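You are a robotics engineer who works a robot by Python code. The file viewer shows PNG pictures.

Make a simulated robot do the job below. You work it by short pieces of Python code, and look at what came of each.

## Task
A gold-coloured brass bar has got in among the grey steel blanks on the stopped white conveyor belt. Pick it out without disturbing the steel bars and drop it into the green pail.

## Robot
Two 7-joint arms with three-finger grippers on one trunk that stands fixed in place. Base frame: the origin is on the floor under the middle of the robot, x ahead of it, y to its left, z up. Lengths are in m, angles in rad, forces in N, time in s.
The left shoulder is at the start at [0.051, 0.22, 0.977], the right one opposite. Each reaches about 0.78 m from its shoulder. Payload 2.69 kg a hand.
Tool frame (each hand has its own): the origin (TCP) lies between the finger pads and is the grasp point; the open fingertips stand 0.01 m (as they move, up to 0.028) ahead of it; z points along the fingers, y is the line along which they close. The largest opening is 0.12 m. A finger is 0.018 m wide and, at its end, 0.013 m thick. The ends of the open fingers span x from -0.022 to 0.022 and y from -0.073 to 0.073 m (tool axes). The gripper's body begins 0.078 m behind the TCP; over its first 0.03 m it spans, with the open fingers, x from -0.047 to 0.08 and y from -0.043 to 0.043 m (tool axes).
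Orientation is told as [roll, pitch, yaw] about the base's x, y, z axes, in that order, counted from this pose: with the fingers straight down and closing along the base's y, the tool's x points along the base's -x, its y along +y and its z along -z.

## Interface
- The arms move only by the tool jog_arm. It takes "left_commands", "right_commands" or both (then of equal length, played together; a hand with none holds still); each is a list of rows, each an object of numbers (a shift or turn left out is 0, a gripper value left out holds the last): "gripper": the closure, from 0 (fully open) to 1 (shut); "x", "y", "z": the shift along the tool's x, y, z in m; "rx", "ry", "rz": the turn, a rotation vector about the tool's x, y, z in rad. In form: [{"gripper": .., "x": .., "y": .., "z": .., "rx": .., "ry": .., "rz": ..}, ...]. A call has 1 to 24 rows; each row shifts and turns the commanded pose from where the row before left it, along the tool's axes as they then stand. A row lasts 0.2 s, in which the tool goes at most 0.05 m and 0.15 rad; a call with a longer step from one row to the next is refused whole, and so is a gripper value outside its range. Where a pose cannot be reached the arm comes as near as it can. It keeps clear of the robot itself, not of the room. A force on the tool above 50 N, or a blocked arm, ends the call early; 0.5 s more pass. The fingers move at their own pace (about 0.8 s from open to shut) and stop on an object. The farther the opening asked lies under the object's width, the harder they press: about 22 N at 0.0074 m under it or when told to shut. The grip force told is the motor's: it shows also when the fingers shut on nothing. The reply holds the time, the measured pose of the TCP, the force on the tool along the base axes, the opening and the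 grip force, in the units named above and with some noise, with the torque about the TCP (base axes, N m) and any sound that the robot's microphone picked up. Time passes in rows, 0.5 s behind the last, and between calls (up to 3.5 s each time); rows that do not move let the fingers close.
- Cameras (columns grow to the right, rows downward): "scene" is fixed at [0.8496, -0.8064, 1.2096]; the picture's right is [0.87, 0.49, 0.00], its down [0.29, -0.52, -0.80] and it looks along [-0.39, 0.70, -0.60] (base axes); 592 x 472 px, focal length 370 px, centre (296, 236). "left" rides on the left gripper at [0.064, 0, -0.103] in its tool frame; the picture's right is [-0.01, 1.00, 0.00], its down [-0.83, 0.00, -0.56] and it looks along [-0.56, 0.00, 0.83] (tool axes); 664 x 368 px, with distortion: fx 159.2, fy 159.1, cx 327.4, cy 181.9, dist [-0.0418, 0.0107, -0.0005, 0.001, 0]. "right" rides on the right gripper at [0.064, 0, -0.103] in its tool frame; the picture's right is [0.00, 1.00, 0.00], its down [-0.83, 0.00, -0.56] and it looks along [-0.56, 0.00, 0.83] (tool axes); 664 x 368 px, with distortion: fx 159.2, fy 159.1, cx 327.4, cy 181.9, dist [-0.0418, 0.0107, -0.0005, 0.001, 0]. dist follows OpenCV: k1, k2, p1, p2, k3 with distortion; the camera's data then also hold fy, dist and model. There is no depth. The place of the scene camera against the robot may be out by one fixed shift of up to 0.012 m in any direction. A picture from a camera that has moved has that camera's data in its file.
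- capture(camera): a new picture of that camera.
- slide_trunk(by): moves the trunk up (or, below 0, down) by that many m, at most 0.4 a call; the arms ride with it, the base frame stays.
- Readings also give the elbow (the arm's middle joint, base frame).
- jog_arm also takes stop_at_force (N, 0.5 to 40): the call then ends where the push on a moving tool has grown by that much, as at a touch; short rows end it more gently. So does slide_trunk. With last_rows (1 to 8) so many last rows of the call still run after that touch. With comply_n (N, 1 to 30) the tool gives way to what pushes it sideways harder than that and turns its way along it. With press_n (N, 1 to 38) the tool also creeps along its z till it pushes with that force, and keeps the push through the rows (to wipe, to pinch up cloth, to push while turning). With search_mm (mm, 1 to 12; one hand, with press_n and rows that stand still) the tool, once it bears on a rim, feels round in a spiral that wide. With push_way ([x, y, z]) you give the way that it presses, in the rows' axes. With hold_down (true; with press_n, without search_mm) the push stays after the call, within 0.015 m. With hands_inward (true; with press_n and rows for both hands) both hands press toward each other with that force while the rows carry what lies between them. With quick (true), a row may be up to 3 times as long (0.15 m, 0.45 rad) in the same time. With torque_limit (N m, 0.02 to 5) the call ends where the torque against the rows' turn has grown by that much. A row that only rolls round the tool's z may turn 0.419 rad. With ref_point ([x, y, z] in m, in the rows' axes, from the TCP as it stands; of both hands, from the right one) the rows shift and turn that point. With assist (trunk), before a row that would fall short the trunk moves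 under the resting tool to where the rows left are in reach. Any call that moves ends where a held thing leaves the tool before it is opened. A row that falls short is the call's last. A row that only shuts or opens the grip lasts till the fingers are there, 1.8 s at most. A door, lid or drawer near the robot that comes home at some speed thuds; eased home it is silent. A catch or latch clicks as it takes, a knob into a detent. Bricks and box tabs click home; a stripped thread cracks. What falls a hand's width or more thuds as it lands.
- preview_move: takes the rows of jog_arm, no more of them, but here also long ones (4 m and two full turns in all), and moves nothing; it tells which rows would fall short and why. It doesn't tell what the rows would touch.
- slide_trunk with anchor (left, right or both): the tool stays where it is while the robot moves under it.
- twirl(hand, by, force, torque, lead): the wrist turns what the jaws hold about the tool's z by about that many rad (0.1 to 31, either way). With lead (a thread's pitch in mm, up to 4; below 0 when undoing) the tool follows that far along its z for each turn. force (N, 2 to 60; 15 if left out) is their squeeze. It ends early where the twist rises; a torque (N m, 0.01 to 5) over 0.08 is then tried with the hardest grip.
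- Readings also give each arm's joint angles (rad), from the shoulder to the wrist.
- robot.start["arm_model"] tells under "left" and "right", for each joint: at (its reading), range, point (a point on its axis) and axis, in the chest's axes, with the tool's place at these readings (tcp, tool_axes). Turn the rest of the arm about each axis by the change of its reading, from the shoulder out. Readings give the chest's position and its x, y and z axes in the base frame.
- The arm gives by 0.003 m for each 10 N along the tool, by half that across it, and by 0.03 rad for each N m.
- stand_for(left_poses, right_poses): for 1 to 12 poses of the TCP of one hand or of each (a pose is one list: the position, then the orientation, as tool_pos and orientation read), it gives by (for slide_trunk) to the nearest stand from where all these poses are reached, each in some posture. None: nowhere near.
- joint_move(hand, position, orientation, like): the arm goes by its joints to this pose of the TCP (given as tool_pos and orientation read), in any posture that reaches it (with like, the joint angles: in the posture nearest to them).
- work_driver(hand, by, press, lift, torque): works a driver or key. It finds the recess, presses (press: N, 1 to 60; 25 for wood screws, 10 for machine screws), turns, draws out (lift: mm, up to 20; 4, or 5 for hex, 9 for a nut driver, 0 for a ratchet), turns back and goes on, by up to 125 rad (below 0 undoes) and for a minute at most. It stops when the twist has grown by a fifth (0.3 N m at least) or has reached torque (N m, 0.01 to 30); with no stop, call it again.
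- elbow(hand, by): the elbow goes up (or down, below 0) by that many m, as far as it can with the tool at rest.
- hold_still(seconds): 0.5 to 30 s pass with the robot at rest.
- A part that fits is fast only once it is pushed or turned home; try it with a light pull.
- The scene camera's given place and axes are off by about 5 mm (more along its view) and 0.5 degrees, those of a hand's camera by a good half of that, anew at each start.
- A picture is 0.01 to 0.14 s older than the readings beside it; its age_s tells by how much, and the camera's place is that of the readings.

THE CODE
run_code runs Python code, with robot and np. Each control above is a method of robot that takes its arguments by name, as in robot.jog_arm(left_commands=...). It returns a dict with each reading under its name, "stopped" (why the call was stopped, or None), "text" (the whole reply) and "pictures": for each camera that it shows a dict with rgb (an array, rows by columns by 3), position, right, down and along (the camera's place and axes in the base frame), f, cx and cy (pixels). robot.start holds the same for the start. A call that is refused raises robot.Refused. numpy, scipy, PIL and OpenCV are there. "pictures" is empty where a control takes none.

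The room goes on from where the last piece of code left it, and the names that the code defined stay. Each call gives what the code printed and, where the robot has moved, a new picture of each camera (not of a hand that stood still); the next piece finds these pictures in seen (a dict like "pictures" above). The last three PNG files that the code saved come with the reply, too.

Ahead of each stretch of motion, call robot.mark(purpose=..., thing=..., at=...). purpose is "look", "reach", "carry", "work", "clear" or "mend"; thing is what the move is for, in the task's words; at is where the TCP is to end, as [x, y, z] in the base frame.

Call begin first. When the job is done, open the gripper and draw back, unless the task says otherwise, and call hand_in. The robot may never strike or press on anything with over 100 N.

Request:
begin()

```text
The code runs in /workdir/runs/start0.
t: 0.0
left_tool_pos: [0.3956, 0.0896, 1.0283]
left_orientation: [-0.002, -0.001, -0.002]
left_ft_force: [-0.9, -0.6, -0.4]
left_moment: [0.01, 0.0, 0.01]
left_gripper_width: 0.1198
left_grasp_force: 0.1
left_joint angles: [2.96, 0.349, 1.159, 1.445, -0.717, -1.679, 0.955]
left_elbow: [0.229, 0.2956, 1.1968]
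right_tool_pos: [0.3532, -0.2009, 0.9965]
right_orientation: [-0.002, -0.003, 0.0]
right_ft_force: [0.5, 0.0, -0.2]
right_moment: [0.04, 0.01, 0.03]
right_gripper_width: 0.1201
right_grasp_force: 0.2
right_joint angles: [2.916, 0.796, 1.283, 1.833, 2.251, 1.773, -2.126]
right_elbow: [0.1974, -0.4074, 1.1412]
trunk travel left (down, up): [-0.348, 0.09]
chest position: [0.0335, -0.0003, 0.9861]
chest axes: [[0.8987, 0.0, -0.4385], [0.0, 1.0, 0.0], [0.4385, 0.0, 0.8987]]
at 0 s; pictures: scene, right, left
```

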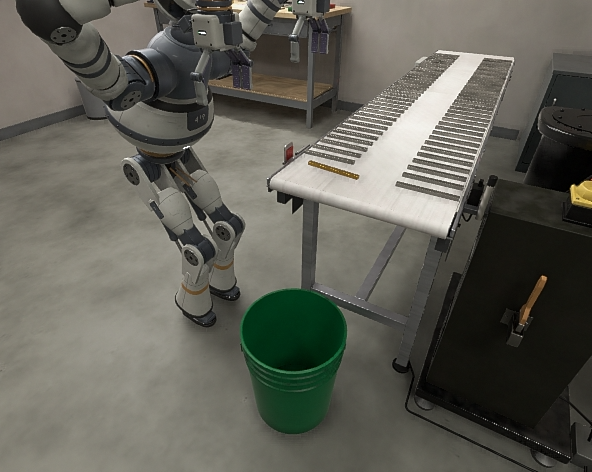

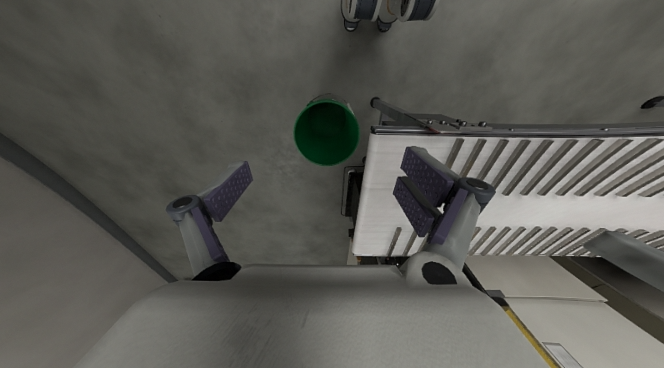

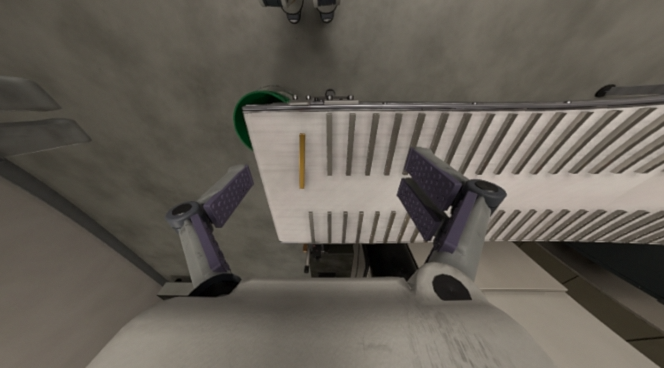

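```python
from PIL import Image
import cv2
S=robot.start
print(S.keys())
P=S['pictures']
for k,p in P.items():
    print(k,{a:b for a,b in p.items() if a!='rgb'})
def crop(p,box,s,name):
    im=Image.fromarray(p['rgb']).crop(box)
    im=im.resize((im.width*s,im.height*s),Image.BICUBIC); im.save(name)
crop(P['scene'],(260,120,420,230),7,'a.png')
crop(P['left'],(230,80,400,260),6,'b.png')
crop(P['right'],(280,80,480,270),5,'c.png')
```

```text
dict_keys(['stopped', 'text', 't', 'left_tool_pos', 'left_orientation', 'left_ft_force', 'left_moment', 'left_gripper_width', 'left_grasp_force', 'left_joint angles', 'left_elbow', 'right_tool_pos', 'right_orientation', 'right_ft_force', 'right_moment', 'right_gripper_width', 'right_grasp_force', 'right_joint angles', 'right_elbow', 'trunk travel left (down, up)', 'chest position', 'chest axes', 'pictures', 'arm_model'])
scene {'position': array([ 0.8496, -0.8064,  1.2096]), 'right': array([0.8728, 0.4881, 0.    ]), 'down': array([ 0.2913, -0.5208, -0.8024]), 'along': array([-0.3917,  0.7004, -0.5967]), 'f': 369.8, 'cx': 296.0, 'cy': 236.0, 'age_s': 0.042}
right {'position': array([ 0.2898, -0.1999,  1.0994]), 'right': array([-0.0045,  1.    , -0.0013]), 'down': array([0.8308, 0.0045, 0.5566]), 'along': array([ 0.5566,  0.0014, -0.8308]), 'f': 159.2, 'cx': 327.4, 'cy': 181.9, 'fy': 159.1, 'dist': array([-0.0418,  0.0107, -0.0005,  0.001 ,  0.    ]), 'model': 'radial', 'age_s': 0.034}
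left {'position': array([0.3319, 0.0904, 1.131 ]), 'right': array([ 0.0054,  1.    , -0.0028]), 'down': array([ 0.8321, -0.003 ,  0.5547]), 'along': array([ 0.5547, -0.0053, -0.8321]), 'f': 159.2, 'cx': 327.4, 'cy': 181.9, 'fy': 159.1, 'dist': array([-0.0418,  0.0107, -0.0005,  0.001 ,  0.    ]), 'model': 'radial', 'age_s': 0.032}
at 0 s; pictures: a.png, b.png, c.png
```

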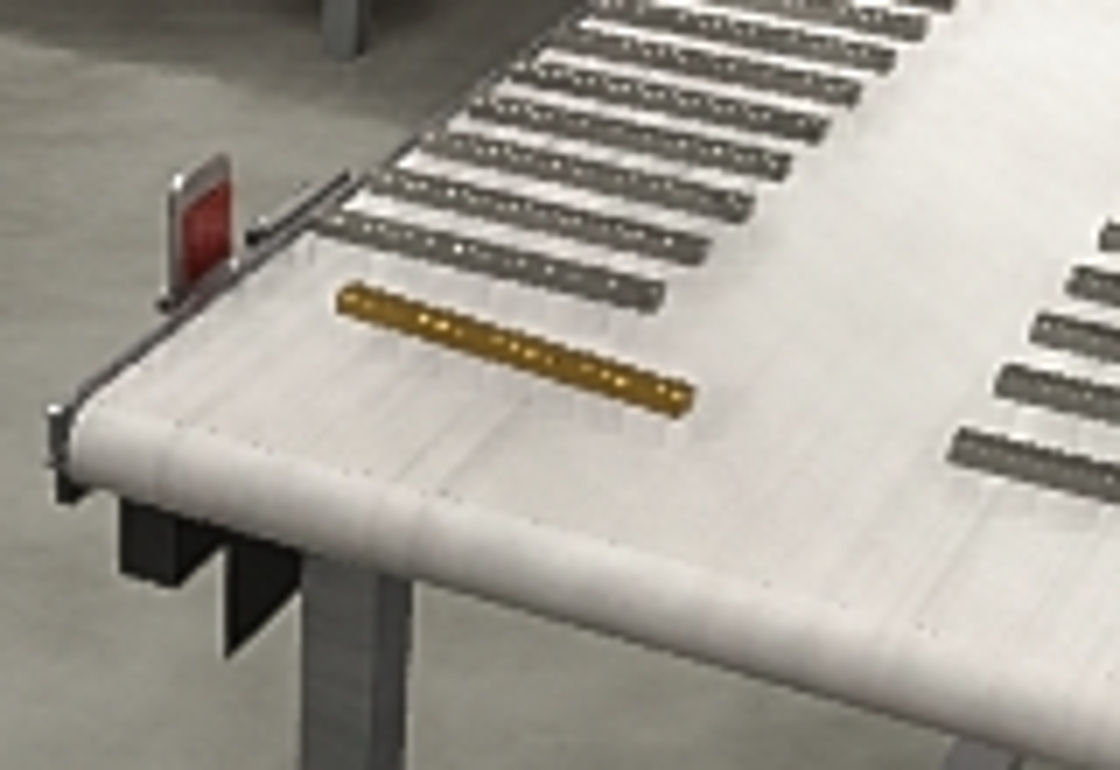

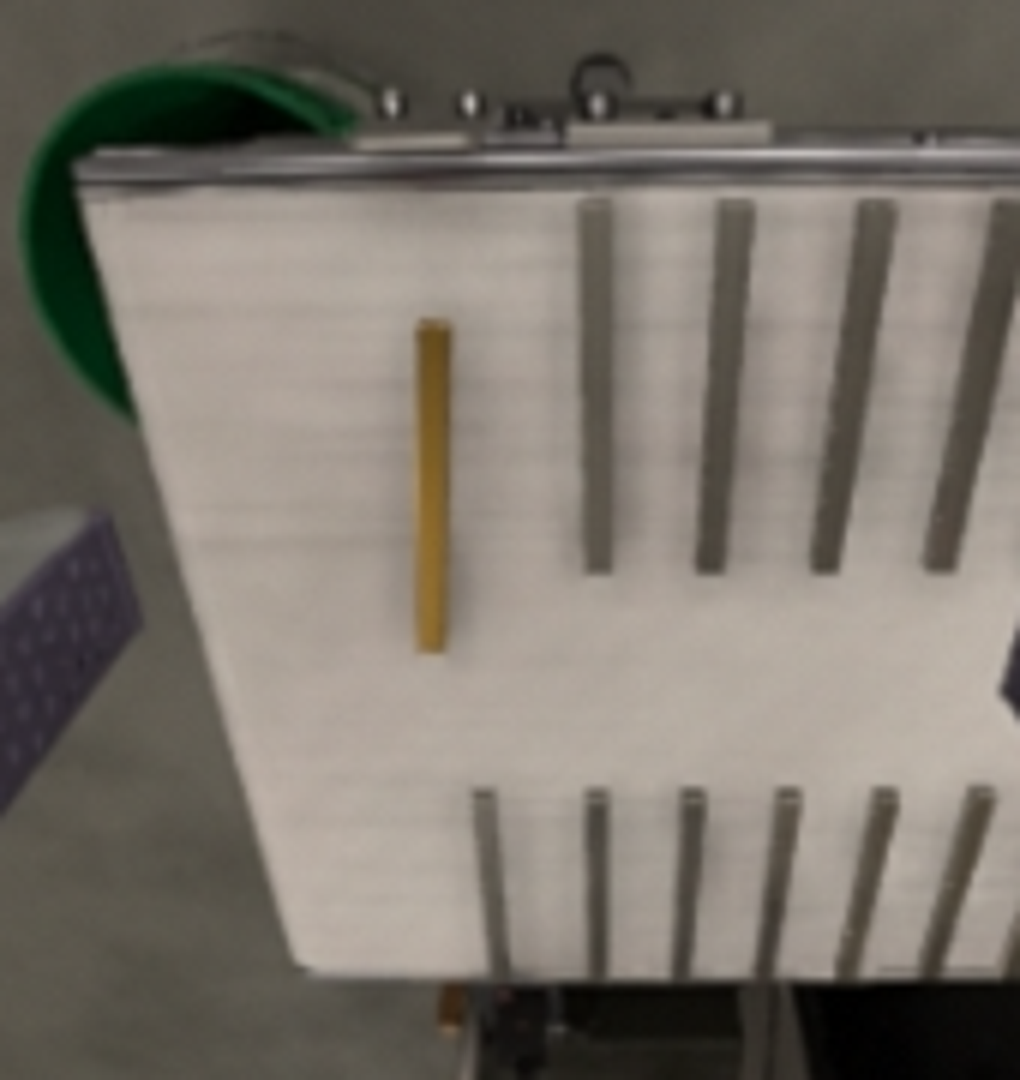

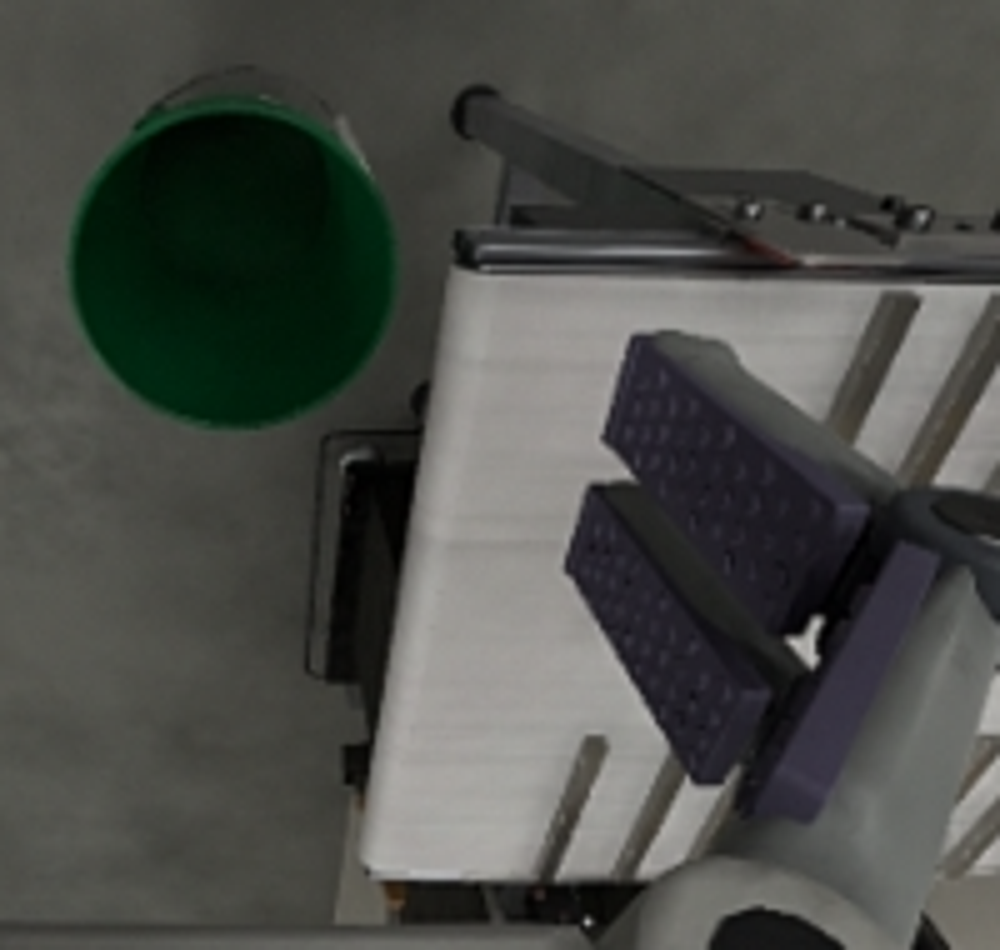

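```python
def ray(p,u,v):
    if 'dist' in p:
        K=np.array([[p['f'],0,p['cx']],[0,p['fy'],p['cy']],[0,0,1]])
        x,y=cv2.undistortPointsIter(np.array([[[u,v]]],float),K,np.array(p['dist'],float),None,None,(3,100,1e-9))[0,0]
    else:
        x,y=(u-p['cx'])/p['f'],(v-p['cy'])/p['f']
    d=x*p['right']+y*p['down']+p['along']
    return np.array(p['position']),d/np.linalg.norm(d)
def proj(p,X):
    d=np.array(X)-p['position']
    c=np.array([d@p['right'],d@p['down'],d@p['along']])
    if 'dist' in p:
        K=np.array([[p['f'],0,p['cx']],[0,p['fy'],p['cy']],[0,0,1]])
        return cv2.projectPoints(c.reshape(1,1,3),np.zeros(3),np.zeros(3),K,np.array(p['dist'],float))[0][0,0]
    return np.array([p['cx']+p['f']*c[0]/c[2],p['cy']+p['f']*c[1]/c[2]])
def tri(*rs):
    A=np.zeros((3,3));b=np.zeros(3)
    for o,d in rs:
        M=np.eye(3)-np.outer(d,d);A+=M;b+=M@o
    X=np.linalg.solve(A,b)
    return X.round(4),[round(float(np.linalg.norm(np.cross(X-o,d))),4) for o,d in rs]
def atz(r,z):
    o,d=r;return o+d*(z-o[2])/d[2]
sc=lambda X,Y: ray(P['scene'],260+X/7-.5,120+Y/7-.5)
lf=lambda X,Y: ray(P['left'],230+X/6-.5,80+Y/6-.5)
rt=lambda X,Y: ray(P['right'],280+X/5-.5,80+Y/5-.5)
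print('brass near',tri(sc(347,289),lf(434,323)))
print('brass far',tri(sc(686,392),lf(431,651)))
print('steel1 near',tri(sc(322,214),lf(596,203),rt(901,294)))
print('steel1 far',tri(sc(657,286),lf(598,573)))
print('steel2 far',tri(sc(705,241),lf(709,573)))
print('row2 first near',tri(sc(958,435),lf(484,792),rt(596,739)))
print('row2 second near',tri(sc(1004,371),lf(597,792)))
crop(P['scene'],(225,275,365,445),6,'a.png')
```

```text
brass near (array([0.432 , 0.0277, 0.7737]), [0.0072, 0.0072])
brass far (array([0.5795, 0.0127, 0.7758]), [0.0086, 0.0086])
steel1 near (array([0.3923, 0.0854, 0.7725]), [0.0088, 0.0079, 0.0047])
steel1 far (array([0.5374, 0.0885, 0.7771]), [0.0088, 0.0088])
steel2 far (array([0.5378, 0.1363, 0.7774]), [0.0082, 0.0082])
row2 first near (array([0.6747, 0.0272, 0.7732]), [0.0063, 0.0084, 0.0059])
row2 second near (array([0.6721, 0.0896, 0.7734]), [0.0065, 0.0065])
at 0 s; pictures: a.png
```

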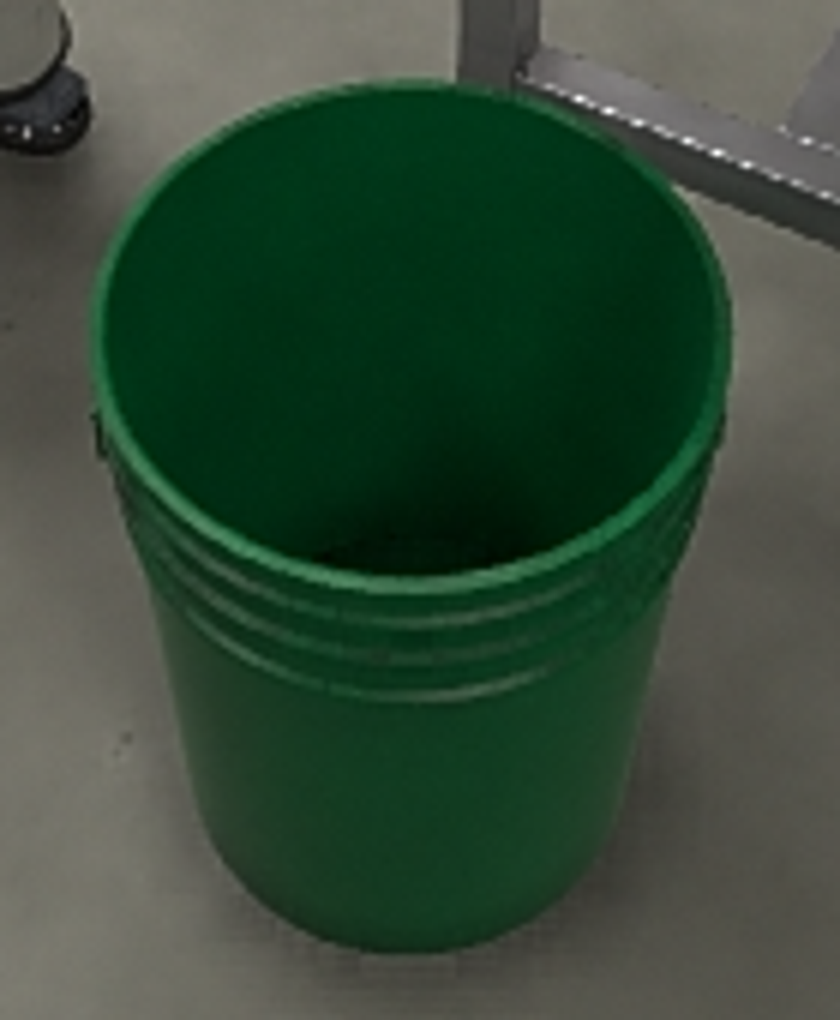

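```python
print('steel1 near',tri(lf(596,203),rt(901,294)))
print('row2 first near',tri(lf(484,792),rt(596,739)))
print('bolt',tri(lf(391,103),rt(749,209)),tri(lf(470,103),rt(818,212)))
for z in (0.76,0.77,0.78):
    print(z,atz(lf(434,323),z).round(4),atz(lf(431,651),z).round(4),atz(lf(596,203),z).round(4),atz(lf(598,573),z).round(4), atz(lf(417,450),z)-atz(lf(449,450),z))
from scipy.optimize import least_squares
sp=[(96,330),(730,340),(410,82),(410,588),(200,140),(620,135),(190,515),(640,512)]
rp=[(70,265),(397,265),(235,103),(233,428),(115,155),(352,158),(120,380),(345,380)]
rs=[ray(P['scene'],225+X/6-.5,275+Y/6-.5) for X,Y in sp]+[rt(*q) for q in rp]
f=lambda q:[np.linalg.norm(atz(r,q[2])[:2]-q[:2])-q[3] for r in rs]
o=least_squares(f,[0.5,-0.2,0.37,0.15]);print(o.x,o.fun.round(3))
for h in('left','right'):
    print(h,robot.stand_for(**{h+'_poses':[[0.5,0.02,0.78,0,0,0],[0.5,0.02,0.9,0,0,0],[0.48,-0.21,0.85,0,0,0]]})['text'])
    for z in (0.7,0.6,0.5,0.45,0.4,0.35):
        print(h,z,robot.stand_for(**{h+'_poses':[[o.x[0],o.x[1],z,0,0,0]]})['text'])
print(S['arm_model'])
```

```text
steel1 near (array([0.3991, 0.092 , 0.7606]), [0.0003, 0.0003])
row2 first near (array([0.6948, 0.0319, 0.7579]), [0.0004, 0.0004])
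bolt (array([0.3669, 0.0185, 0.7482]), [0.0005, 0.0005]) (array([0.367 , 0.0473, 0.751 ]), [0.0005, 0.0005])
0.76 [0.4425 0.029  0.76  ] [0.6001 0.0128 0.76  ] [0.3989 0.0921 0.76  ] [0.5566 0.093  0.76  ] [-9.18659582e-05 -1.34760740e-02  0.00000000e+00]
0.77 [0.4395 0.0306 0.77  ] [0.5929 0.0149 0.77  ] [0.3971 0.092  0.77  ] [0.5506 0.0929 0.77  ] [-8.93897869e-05 -1.31128375e-02  0.00000000e+00]
0.78 [0.4365 0.0323 0.78  ] [0.5856 0.017  0.78  ] [0.3953 0.092  0.78  ] [0.5445 0.0928 0.78  ] [-8.69136155e-05 -1.27496010e-02  0.00000000e+00]
[ 0.51294271 -0.20939795  0.3889757   0.14739605] [ 0.005 -0.005 -0.002  0.003  0.006 -0.001  0.005 -0.001 -0.005  0.003
 -0.004  0.004 -0.007 -0.002 -0.002  0.002]
left by: None
left 0.7 by: None
left 0.6 by: None
left 0.5 by: None
left 0.45 by: None
left 0.4 by: None
left 0.35 by: None
right by: 0.0
right 0.7 by: -0.1
right 0.6 by: -0.1
right 0.5 by: -0.2
right 0.45 by: -0.2
right 0.4 by: -0.2
right 0.35 by: -0.3
{'left': {'at': [2.96008, 0.34959, 1.15925, 1.44513, -0.71663, -1.67936, 0.9547], 'range': [[-1.15192, 2.96706], [-0.40143, 2.56563], [-2.56563, 2.56563], [0.03491, 2.51327], [-2.86234, 2.86234], [-2.00713, 2.00713], [-3.00197, 3.00197]], 'point': [[0.02, 0.1542, 0.0], [0.02, 0.2202, 0.0], [0.0348, 0.2501, 0.0807], [0.0822, 0.2956, 0.2758], [0.1256, 0.2385, 0.331], [0.2111, 0.0902, 0.3951], [0.2352, 0.0901, 0.3457]], 'axis': [[0.0, -1.0, 0.0], [-0.9836, 0.0, 0.1806], [-0.1697, -0.3426, -0.924], [0.8767, 0.3758, -0.3003], [-0.4678, 0.8113, -0.3505], [-0.7346, -0.5775, -0.3562], [-0.4379, 0.0024, 0.899]], 'slides': [False, False, False, False, False, False, False], 'tcp': [0.3076, 0.0896, 0.197], 'tool_axes': [[-0.899, 0.0006, -0.4379], [0.0016, 1.0, -0.002], [0.4379, -0.0024, -0.899]]}, 'right': {'at': [2.91627, 0.7957, 1.28317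, 1.83242, 2.2513, 1.77343, -2.12529], 'range': [[-1.15192, 2.96706], [-0.40143, 2.56563], [-2.56563, 2.56563], [0.03491, 2.51327], [-2.86234, 2.86234], [-2.00713, 2.00713], [-3.00197, 3.00197]], 'point': [[0.02, -0.1542, 0.0], [0.02, -0.2202, 0.0], [0.0337, -0.2826, 0.0596], [0.0777, -0.4092, 0.2158], [0.1173, -0.3522, 0.2739], [0.1858, -0.1999, 0.3483], [0.21, -0.2, 0.2989]], 'axis': [[0.0, -1.0, 0.0], [0.9747, 0.0, -0.2233], [0.1563, -0.7143, 0.6822], [-0.8894, 0.1985, 0.4117], [0.3745, 0.833, 0.4073], [-0.7633, 0.5263, -0.3746], [0.4403, -0.0004, -0.8978]], 'slides': [False, False, False, False, False, False, False], 'tcp': [0.2828, -0.2, 0.1504], 'tool_axes': [[-0.8978, -0.0001, -0.4403], [0.0001, 1.0, -0.0004], [0.4403, -0.0004, -0.8978]]}}
at 0 s; pictures: scene
```

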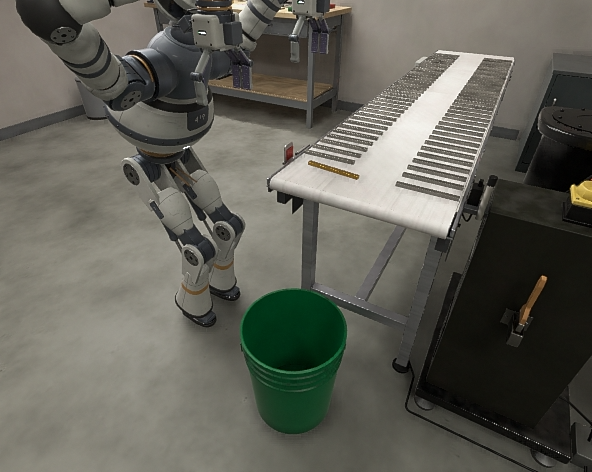

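```python
from scipy.spatial.transform import Rotation as Rot, Slerp
R0=np.diag([-1.,1,-1])
def Rm(rpy): return Rot.from_euler('xyz',rpy).as_matrix()@R0
def rows_from(p0,Ra,poses,grips=None):
    rows=[];p=np.array(p0,float);R=Ra
    for i,(q,Q) in enumerate(poses):
        d=R.T@(np.array(q)-p); w=Rot.from_matrix(R.T@Q).as_rotvec()
        r=dict(x=d[0],y=d[1],z=d[2],rx=w[0],ry=w[1],rz=w[2])
        if grips is not None and grips[i] is not None: r['gripper']=grips[i]
        rows.append({k:float(v) for k,v in r.items()});p=np.array(q);R=Q
    return rows
def bez(cp,n,ease=True):
    cp=np.array(cp,float)
    def B(t):
        c=cp.copy()
        while len(c)>1:c=c[:-1]*(1-t)+c[1:]*t
        return c[0]
    ts=np.linspace(0,1,400);pts=np.array([B(t) for t in ts])
    L=np.r_[0,np.cumsum(np.linalg.norm(np.diff(pts,axis=0),axis=1))]
    w=np.ones(n)
    if ease: w[0]=w[-1]=0.4; w[1]=w[-2]=0.8
    s=np.cumsum(w)/w.sum()
    return [B(np.interp(x*L[-1],L,ts)) for x in s],s
print('belt end',atz(rt(452,275),0.74),atz(rt(362,860),0.74),atz(lf(80,195),0.745),atz(lf(295,960),0.745))
print('reflector top',[atz(sc(200,160),z).round(3) for z in (0.8,0.82,0.84)])
p0=np.array(S['right_tool_pos']);Ra=Rm(S['right_orientation'])
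pre=np.array([0.521,0.021,0.84])
pts,s=bez([p0,[0.47,-0.17,0.93],[0.521,-0.03,0.87],pre],10)
poses=[(q,Rm([0,0,-0.102*t])) for q,t in zip(pts,s)]
rows=rows_from(p0,Ra,poses,[0.6*min(1,t*1.2) for t in s])
print(np.round(pts,3))
print(robot.preview_move(right_commands=rows+[dict(z=0.035),dict(z=0.035)])['text'])
for tgt,pit in [([0.51,-0.225,0.6],0),([0.51,-0.225,0.5],0),([0.51,-0.225,0.45],0),([0.51,-0.225,0.45],-0.3),([0.51,-0.225,0.40],-0.45)]:
    ps=[(pre,Rm([0,0,-0.102])),([0.51,-0.225,0.84],Rm([0,0,0])),(tgt,Rm([0,pit,0]))]
    print(tgt,pit,robot.preview_move(right_commands=rows_from(p0,Ra,ps))['text'])
```

```text
belt end [ 0.40020509 -0.10324397  0.74      ] [ 0.85635321 -0.10262143  0.74      ] [ 0.39610883 -0.10487946  0.745     ] [ 0.85865077 -0.10363382  0.745     ]
reflector top [array([0.346, 0.049, 0.8  ]), array([0.37 , 0.007, 0.82 ]), array([ 0.395, -0.035,  0.84 ])]
[[ 0.366 -0.197  0.989]
 [ 0.392 -0.186  0.973]
 [ 0.421 -0.167  0.954]
 [ 0.447 -0.143  0.935]
 [ 0.469 -0.116  0.916]
 [ 0.487 -0.086  0.898]
 [ 0.503 -0.054  0.88 ]
 [ 0.514 -0.02   0.862]
 [ 0.52   0.007  0.848]
 [ 0.521  0.021  0.84 ]]
every row is in reach
[0.51, -0.225, 0.6] 0 every row is in reach
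[0.51, -0.225, 0.5] 0 every row is in reach
[0.51, -0.225, 0.45] 0 every row is in reach
[0.51, -0.225, 0.45] -0.3 every row is in reach
[0.51, -0.225, 0.4] -0.45 every row is in reach
at 0 s; pictures: scene
```

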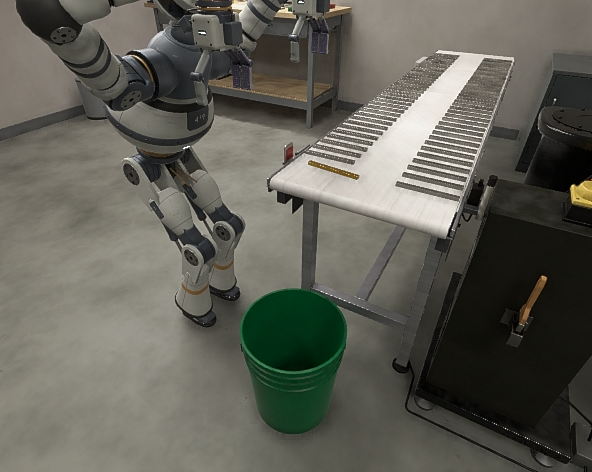

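```python
for z in (0.84,0.78):
    ps=poses+[([0.521,0.021,z],Rm([0,0,-0.102]))]+[([0.521-0.005*i,0.021+0.01*i,z],Rm([0,0,-0.102])) for i in range(1,12)]
    print(z,robot.preview_move(right_commands=rows_from(p0,Ra,ps))['text'])
crop(P['scene'],(0,0,360,160),4,'a.png')
```

```text
0.84 right hand would fall short: row 17, 18, 19, 20, 21, 22 (row 17: the arm would meet the other arm; short by 0.005 m and 0.0 rad; no clear posture reaches the last pose from here; it does with the tool turned by [0.524, -0.052, 0.0] rad about the base axes; with assist the robot looks for a place from which the rows are in reach)
0.78 right hand would fall short: row 18 (row 18: the arm would meet the other arm; short by 0.012 m and 0.0 rad; no clear posture reaches the last pose from here; it does with the tool turned by [0.524, -0.052, 0.0] rad about the base axes; with assist the robot looks for a place from which the rows are in reach)
at 0 s; pictures: scene, a.png
```

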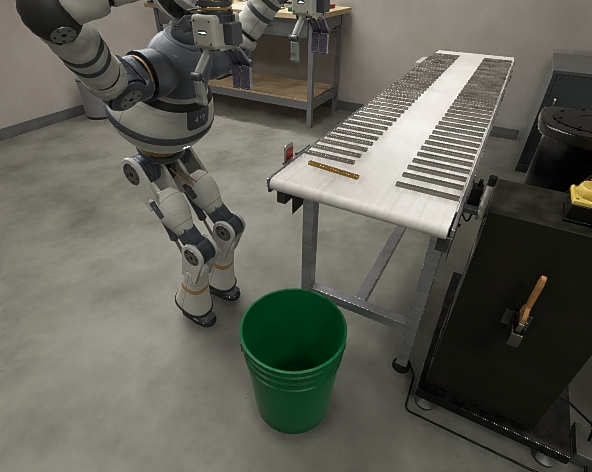

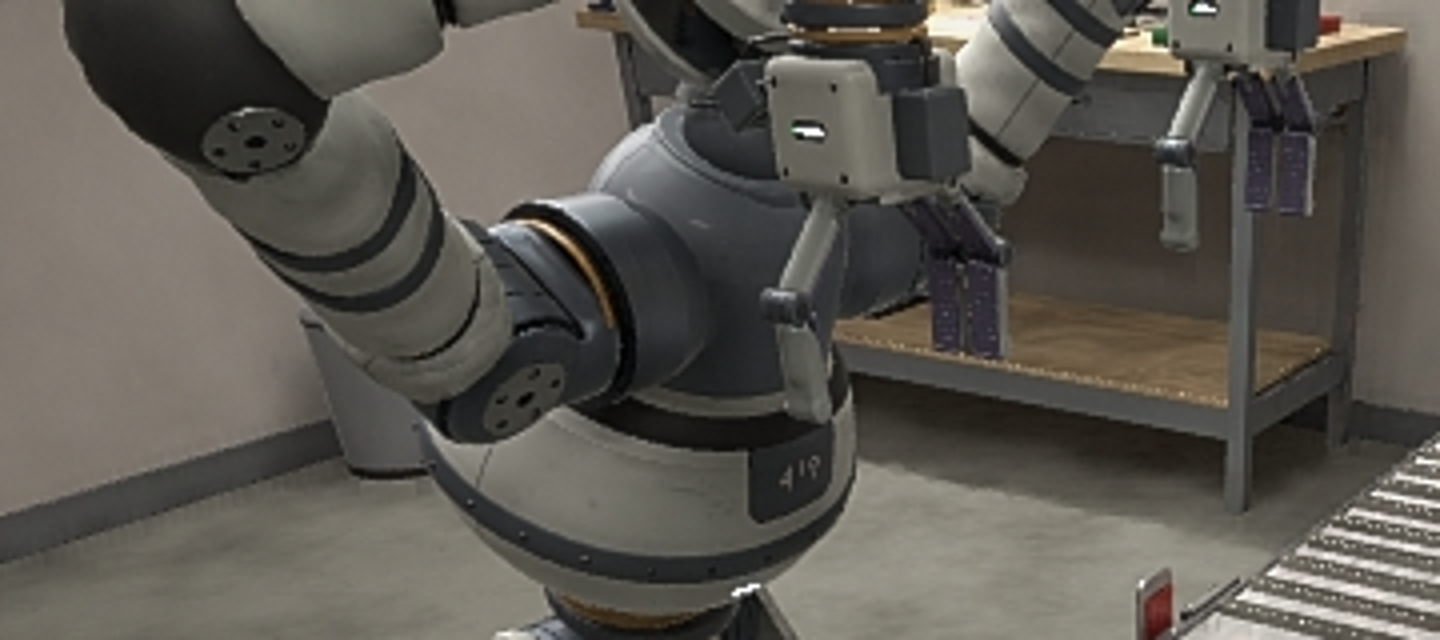

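```python
pre=np.array([0.521,0.021,0.825])
pts,s=bez([p0,[0.46,-0.15,0.94],[0.521,0.01,0.89],pre],10)
poses=[(q,Rm([0,0,-0.102*t])) for q,t in zip(pts,s)]
rows=rows_from(p0,Ra,poses,[0.62*min(1,t*1.2) for t in s])
pv=robot.preview_move(right_commands=rows)['text'];print(pv)
if 'every row' in pv:
    robot.mark(purpose='reach',thing='brass bar',at=[0.521,0.021,0.778])
    r=robot.jog_arm(right_commands=rows);print(r['text'])
    cmd_p,cmd_R=poses[-1]
```

```text
every row is in reach
t: 2.5
left_tool_pos: [0.3957, 0.0896, 1.0283]
left_orientation: [-0.002, -0.001, -0.002]
left_ft_force: [-0.2, 0.4, 0.8]
left_moment: [-0.01, 0.01, 0.03]
left_gripper_width: 0.1198
left_grasp_force: 0.1
left_joint angles: [2.962, 0.349, 1.159, 1.445, -0.717, -1.681, 0.955]
left_elbow: [0.229, 0.2956, 1.1968]
right_tool_pos: [0.5221, 0.0219, 0.8246]
right_orientation: [0.001, 0.004, -0.102]
right_ft_force: [0.0, -0.6, -0.4]
right_moment: [-0.03, -0.01, 0.04]
right_gripper_width: 0.0462
right_grasp_force: 0.0
right_joint angles: [2.309, -0.094, 1.244, 0.831, 2.023, 1.515, -2.173]
right_elbow: [0.3306, -0.1665, 1.0505]
right joints allow a turn about the tool's z of: [5.411, -0.873]
trunk travel left (down, up): [-0.348, 0.09]
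chest position: [0.0337, -0.0003, 0.9859]
chest axes: [[0.8985, 0.0, -0.439], [0.0, 1.0, 0.0], [0.439, 0.0, 0.8985]]
at 2 s; pictures: scene, right
```

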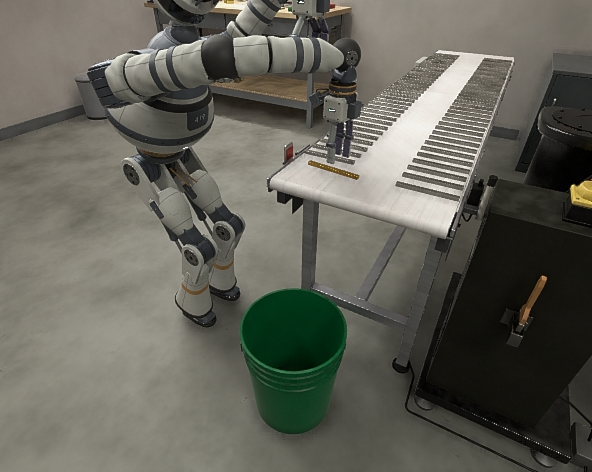

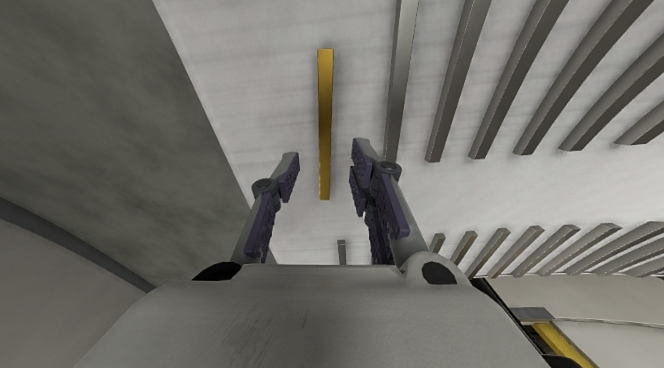

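```python
Q=dict(seen)
print({a:b for a,b in Q['right'].items() if a!='rgb'})
crop(Q['right'],(270,35,390,215),6,'a.png')
crop(Q['right'],(410,100,664,280),5,'b.png')
crop(Q['right'],(300,180,480,280),6,'c.png')
```

```text
{'position': array([0.4598, 0.0286, 0.9272]), 'right': array([9.830e-02, 9.952e-01, 5.000e-04]), 'down': array([ 0.8299, -0.0822,  0.5518]), 'along': array([ 0.5491, -0.0538, -0.834 ]), 'f': 159.2, 'cx': 327.4, 'cy': 181.9, 'fy': 159.1, 'dist': array([-0.0418,  0.0107, -0.0005,  0.001 ,  0.    ]), 'model': 'radial', 'age_s': 0.044}
at 2 s; pictures: a.png, b.png, c.png
```

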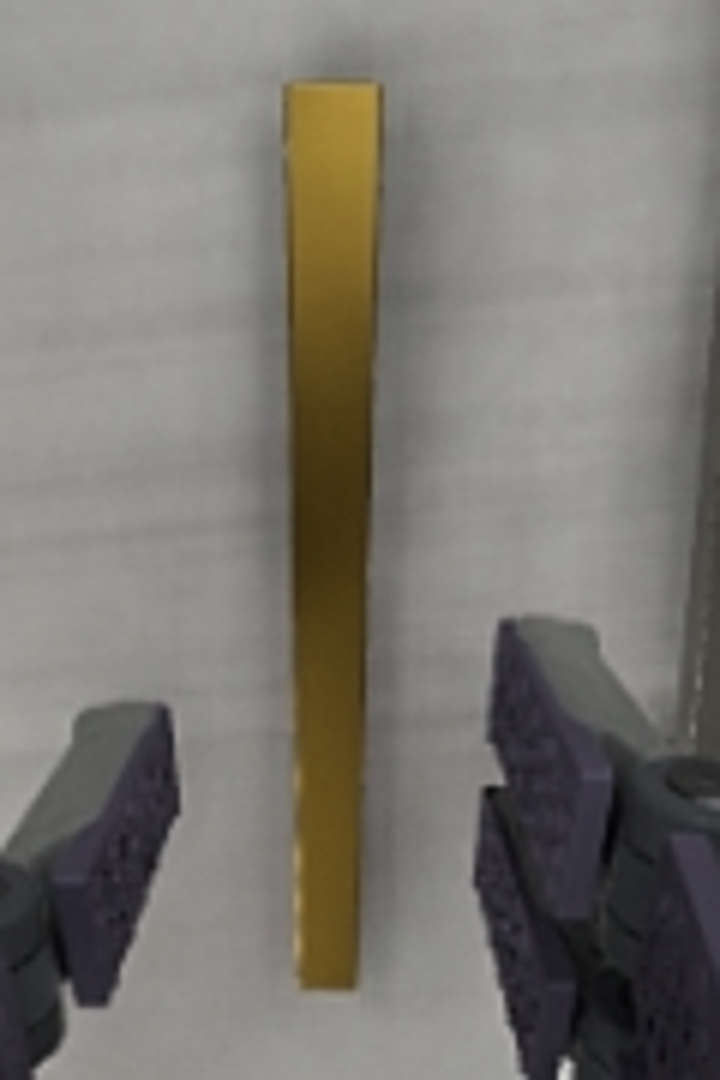

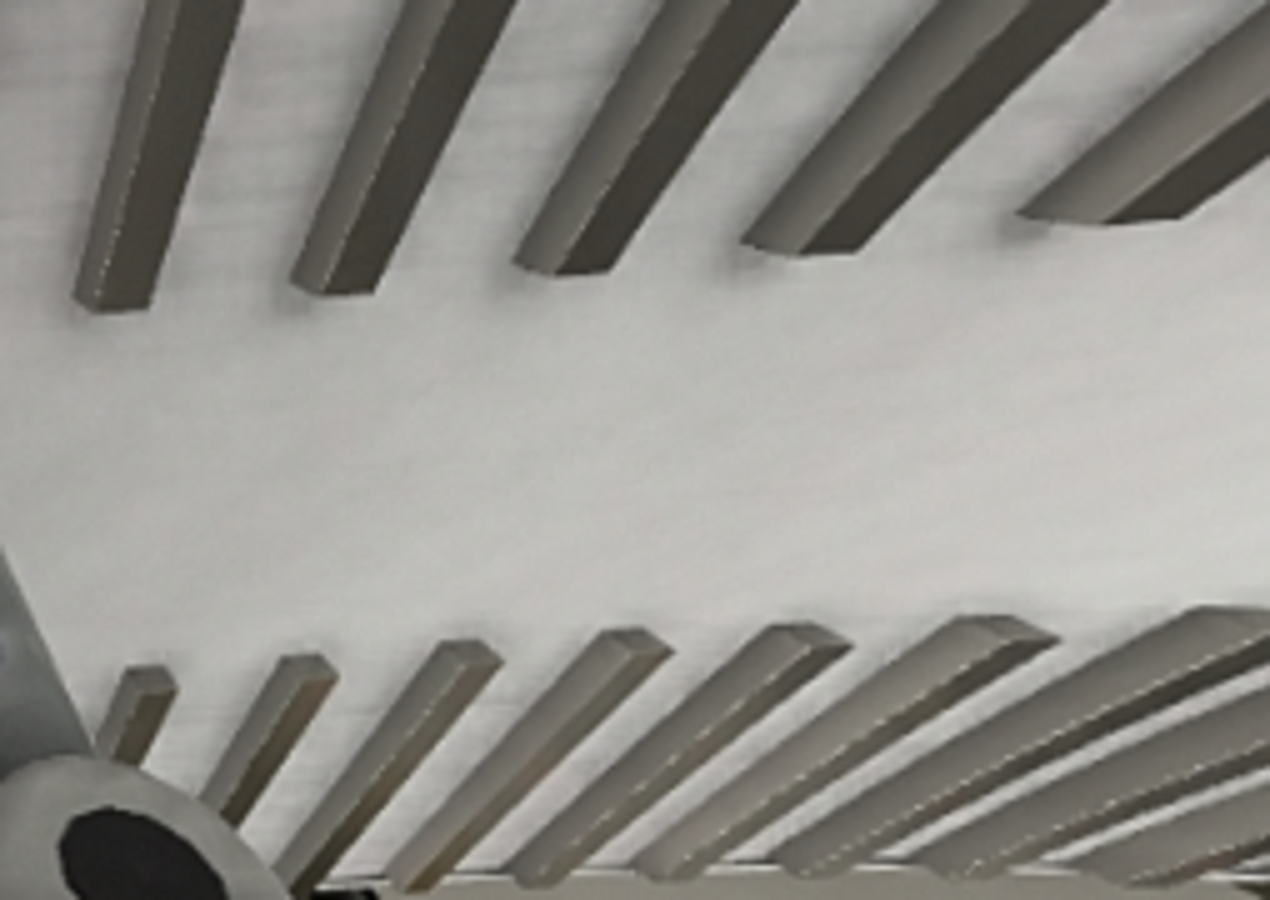

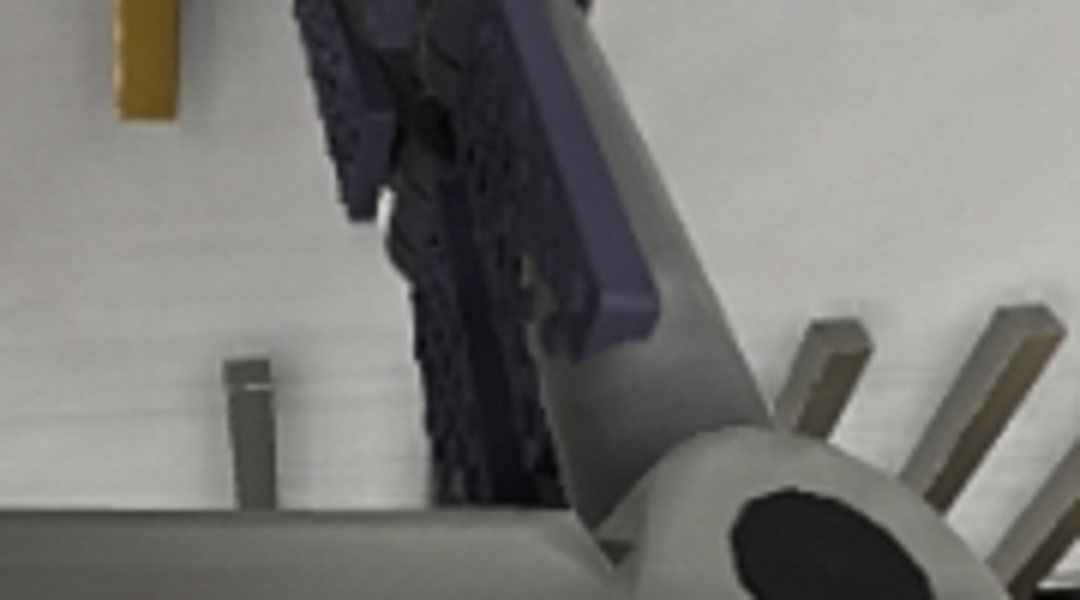

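```python
qa=lambda X,Y: ray(Q['right'],270+X/6-.5,35+Y/6-.5)
qb=lambda X,Y: ray(Q['right'],410+X/5-.5,100+Y/5-.5)
qc=lambda X,Y: ray(Q['right'],300+X/6-.5,180+Y/6-.5)
print('brass near',tri(qa(333,80),lf(434,326)))
print('brass far',tri(qa(328,990),lf(431,652)))
print('steel2 far',tri(qb(120,311),lf(709,573)))
print('steel3 far',tri(qb(347,295),lf(825,573)))
print('steel4 far',tri(qb(582,274),lf(939,572)))
print('row2 first top',tri(qc(250,386),rt(595,748)),tri(qc(250,386),lf(485,802)))
print('row2 first bottom',tri(qc(246,359),rt(595,736)),tri(qc(246,359),lf(484,789)))
for z in (0.755,0.76,0.765):
    a=atz(qa(333,80),z);b=atz(qa(328,990),z)
    print(z,a,b,(a+b)/2,np.linalg.norm(a-b),np.arctan2(*(b-a)[1::-1]),np.linalg.norm(atz(qa(283,90),z)-atz(qa(384,90),z)))
# height of steel: vertical edge
for t,bm in [((553,275),(514,262)),((800,255),(741,242)),((1105,224),(1017,213))]:
    T=atz(qb(*t),0.76); print(T,tri(qb(*bm),(T,np.array([0,0,1.]))))
# fingertips in tool frame
Rt=Rm(r['right_orientation']);pt=np.array(r['right_tool_pos'])
for nm,px,y in [('thumb a',(168,705),-0.0231),('thumb b',(181,812),-0.0231),('f1 a',(499,620),0.0231),('f1 b',(486,738),0.0231),('f2 a',(483,788),0.0231),('f2 b',(474,880),0.0231)]:
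    o,d=qa(*px);o=Rt.T@(o-pt);d=Rt.T@d
    print(nm,(o+d*(0.027-o[2])/d[2]).round(4))
```

```text
brass near (array([0.44  , 0.0297, 0.7709]), [0.001, 0.001])
brass far (array([0.6173, 0.008 , 0.7369]), [0.0001, 0.0001])
steel2 far (array([0.5527, 0.1425, 0.7645]), [0.0012, 0.0012])
steel3 far (array([0.5531, 0.1946, 0.7646]), [0.0009, 0.0009])
steel4 far (array([0.5521, 0.2454, 0.7658]), [0.0009, 0.0009])
row2 first top (array([0.6947, 0.0289, 0.7638]), [0.0008, 0.0008]) (array([0.7101, 0.0297, 0.7513]), [0.0012, 0.0012])
row2 first bottom (array([0.6875, 0.0283, 0.7601]), [0.0008, 0.0008]) (array([0.7071, 0.0289, 0.7441]), [0.0009, 0.0009])
0.755 [0.43759446 0.02873506 0.755     ] [0.60215727 0.01007752 0.755     ] [0.51987586 0.01940629 0.755     ] 0.16561708978167955 -0.11289434400555909 0.01430460007710404
0.76 [0.43823922 0.02873114 0.76      ] [0.59802378 0.01061534 0.76      ] [0.5181315  0.01967324 0.76      ] 0.1608082311933614 -0.11289434400555905 0.013889251642809491
0.765 [0.43888398 0.02872722 0.765     ] [0.59389029 0.01115316 0.765     ] [0.51638714 0.01994019 0.765     ] 0.15599937260504318 -0.11289434400555906 0.01347390320851495
[0.55398643 0.24574902 0.76      ] (array([0.5542, 0.2457, 0.7512]), [0.0002, 0.0002])
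[0.5544539  0.29874157 0.76      ] (array([0.5547, 0.2986, 0.7501]), [0.0003, 0.0003])
[0.55377753 0.35235907 0.76      ] (array([0.554 , 0.3523, 0.7501]), [0.0002, 0.0002])
thumb a [ 0.008  -0.0255  0.027 ]
thumb b [-0.0098 -0.0252  0.027 ]
f1 a [0.0207 0.0214 0.027 ]
f1 b [0.0029 0.0211 0.027 ]
f2 a [-0.0055  0.0213  0.027 ]
f2 b [-0.0223  0.0212  0.027 ]
at 2 s; pictures: none, as the robot has not moved
```

```python
g=np.array([0.517,0.021,0.783]);Rg=Rm([0,0,-0.107])
fr=[0.36,0.68,0.86,0.95,1.0]
poses=[(cmd_p+(g-cmd_p)*t,Rm([0,0,-0.102-0.005*t])) for t in fr]
robot.mark(purpose='reach',thing='brass bar',at=g.tolist())
r=robot.jog_arm(right_commands=rows_from(cmd_p,cmd_R,poses),stop_at_force=5)
show=lambda r:print({k:v for k,v in r.items() if k.startswith('right') or k in('stopped','t')})
show(r)
if r['stopped'] is None and abs(r['right_ft_force'][2])<4:
    cmd_p,cmd_R=poses[-1]
    r=robot.jog_arm(right_commands=[dict(gripper=1.0)]);print(r['text'])
```

```text
{'stopped': "stopped in row 5 (right hand): the force on the tool changed by as much as was asked; the commanded pose now lies on the row's line, as far along as the tool got", 't': 4.9, 'right_tool_pos': [0.5162, 0.0216, 0.7876], 'right_orientation': [0.004, 0.003, -0.103], 'right_ft_force': [0.1, 0.1, 0.5], 'right_moment': [-0.02, 0.0, -0.01], 'right_gripper_width': 0.0462, 'right_grasp_force': 0.0, 'right_joint angles': [2.262, -0.059, 1.22, 0.934, 1.984, 1.429, -2.117], 'right_elbow': [0.3332, -0.1731, 1.0364], "right joints allow a turn about the tool's z of": [5.411, -0.873]}
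at 5 s; pictures: scene, right
```

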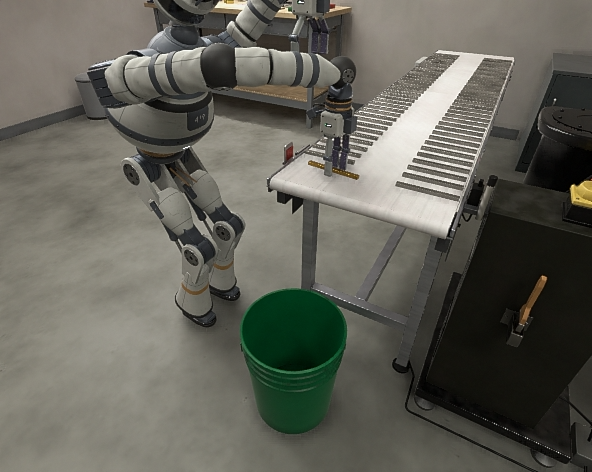

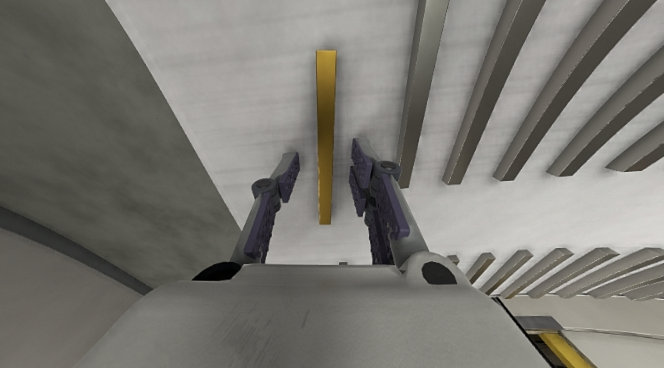

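```python
cmd_p=np.array(r['right_tool_pos'])+[0,0,0.0015];cmd_R=Rm(r['right_orientation'])
robot.mark(purpose='reach',thing='brass bar',at=cmd_p.tolist())
r=robot.jog_arm(right_commands=[dict(z=-0.0015,gripper=0.8),dict(gripper=1.0)]);show(r)
```

```text
{'stopped': None, 't': 5.7, 'right_tool_pos': [0.5172, 0.0217, 0.7899], 'right_orientation': [0.002, 0.001, -0.107], 'right_ft_force': [-0.1, -0.3, 0.1], 'right_moment': [0.02, -0.08, -0.02], 'right_gripper_width': 0.0129, 'right_grasp_force': 21.7, 'right_joint angles': [2.262, -0.065, 1.222, 0.92, 1.986, 1.435, -2.119], 'right_elbow': [0.3337, -0.1763, 1.0347], "right joints allow a turn about the tool's z of": [5.411, -0.873]}
at 6 s; pictures: scene, right
```

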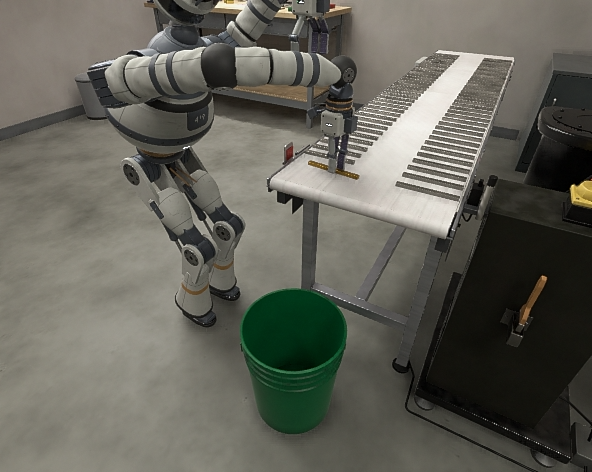

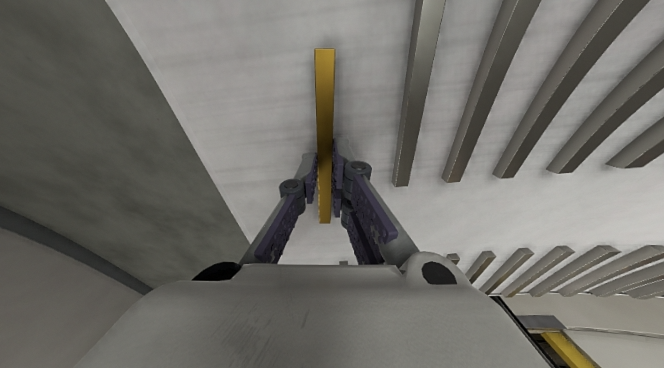

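```python
# correct the scene camera by points known from the hand cameras
zt=0.769
known=[(atz(qa(333,80),zt),(347,289)),(atz(qa(328,990),zt),(686,392)),(atz(qb(120,311),zt),(705,241)),(atz(qc(250,386),zt),(958,435))]
def res(sh): return np.concatenate([np.cross(X-(sc(*px)[0]+sh),sc(*px)[1]) for X,px in known]+[0.15*sh])
sh=least_squares(res,np.zeros(3)).x;print('scene shift',sh)
rs2=[(o_+sh,d_) for o_,d_ in rs[:8]]+rs[8:]+[lf(20,230),lf(60,115),lf(170,62),lf(60,345)]
o=least_squares(lambda q:[np.linalg.norm(atz(r_,q[2])[:2]-q[:2])-q[3] for r_ in rs2],[0.5,-0.2,0.37,0.15]);print(o.x,o.fun.round(3))
cmd_p=np.array(r['right_tool_pos']);cmd_R=Rm(r['right_orientation'])
drop=np.array([0.505,-0.22,0.44])
pts,s=bez([cmd_p,cmd_p+[0,0,0.09],[0.514,-0.2,0.90],[0.512,-0.25,0.86],[0.51,-0.22,0.7],drop],19)
poses=[(q,Rm([0,-0.2*np.clip((t-0.45)/0.55,0,1),-0.107])) for q,t in zip(pts,s)]
rows=rows_from(cmd_p,cmd_R,poses)
print(np.round(pts,3),max(np.linalg.norm([w['x'],w['y'],w['z']]) for w in rows))
print(robot.preview_move(right_commands=rows)['text'])
```

```text
scene shift [ 1.85068559e-02 -2.18718970e-03 -3.40227201e-05]
[ 0.52163545 -0.20420353  0.37323616  0.14996163] [ 0.     0.    -0.     0.001  0.004  0.004  0.001  0.001  0.002 -0.001
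  0.001  0.001  0.    -0.003 -0.    -0.004 -0.002 -0.003 -0.    -0.002]
[[ 0.517  0.019  0.804]
 [ 0.517  0.003  0.829]
 [ 0.516 -0.029  0.848]
 [ 0.516 -0.064  0.859]
 [ 0.515 -0.101  0.862]
 [ 0.514 -0.138  0.857]
 [ 0.513 -0.171  0.841]
 [ 0.512 -0.196  0.814]
 [ 0.511 -0.21   0.78 ]
 [ 0.511 -0.218  0.744]
 [ 0.51  -0.222  0.707]
 [ 0.509 -0.223  0.67 ]
 [ 0.509 -0.223  0.633]
 [ 0.508 -0.223  0.596]
 [ 0.507 -0.222  0.559]
 [ 0.507 -0.221  0.522]
 [ 0.506 -0.22   0.484]
 [ 0.505 -0.22   0.455]
 [ 0.505 -0.22   0.44 ]] 0.037084913571715644
every row is in reach
at 6 s; pictures: scene
```

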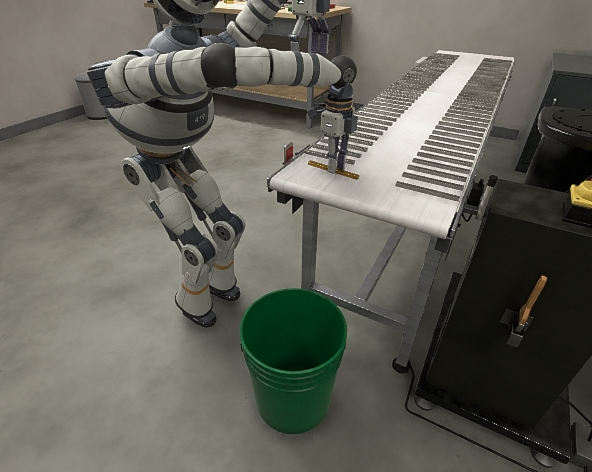

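```python
drop=np.array([0.515,-0.225,0.42])
pts,s=bez([cmd_p,cmd_p+[0,0,0.09],[0.516,-0.2,0.90],[0.515,-0.255,0.86],[0.515,-0.225,0.7],drop],20)
poses=[(q,Rm([0,-0.25*np.clip((t-0.45)/0.55,0,1),-0.107])) for q,t in zip(pts,s)]
rows=rows_from(cmd_p,cmd_R,poses)
pv=robot.preview_move(right_commands=rows)['text'];print(pv)
if 'every row' in pv:
    robot.mark(purpose='carry',thing='brass bar',at=drop.tolist())
    r=robot.jog_arm(right_commands=rows);print(r['stopped']);print(r['text'])
    cmd_p,cmd_R=poses[-1]
```

```text
every row is in reach
None
t: 10.2
left_tool_pos: [0.3957, 0.0895, 1.0284]
left_orientation: [-0.002, -0.001, -0.002]
left_ft_force: [0.3, -0.3, 0.0]
left_moment: [-0.01, -0.03, 0.0]
left_gripper_width: 0.1198
left_grasp_force: 0.0
left_joint angles: [2.962, 0.349, 1.159, 1.445, -0.716, -1.679, 0.955]
left_elbow: [0.229, 0.2956, 1.1968]
right_tool_pos: [0.5137, -0.2275, 0.4177]
right_orientation: [-0.001, -0.253, -0.106]
right_ft_force: [0.5, 0.5, -1.3]
right_moment: [0.03, 0.06, -0.02]
right_gripper_width: 0.0129
right_grasp_force: 22.1
right_joint angles: [1.55, 0.342, 0.969, 0.846, 1.401, 0.538, -2.196]
right_elbow: [0.2936, -0.2955, 0.8346]
right joints allow a turn about the tool's z of: [5.411, -0.698]
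trunk travel left (down, up): [-0.347, 0.09]
chest position: [0.0337, -0.0004, 0.9859]
chest axes: [[0.8985, 0.0, -0.439], [0.0, 1.0, 0.0001], [0.439, -0.0001, 0.8985]]
at 10 s; pictures: scene, right
```

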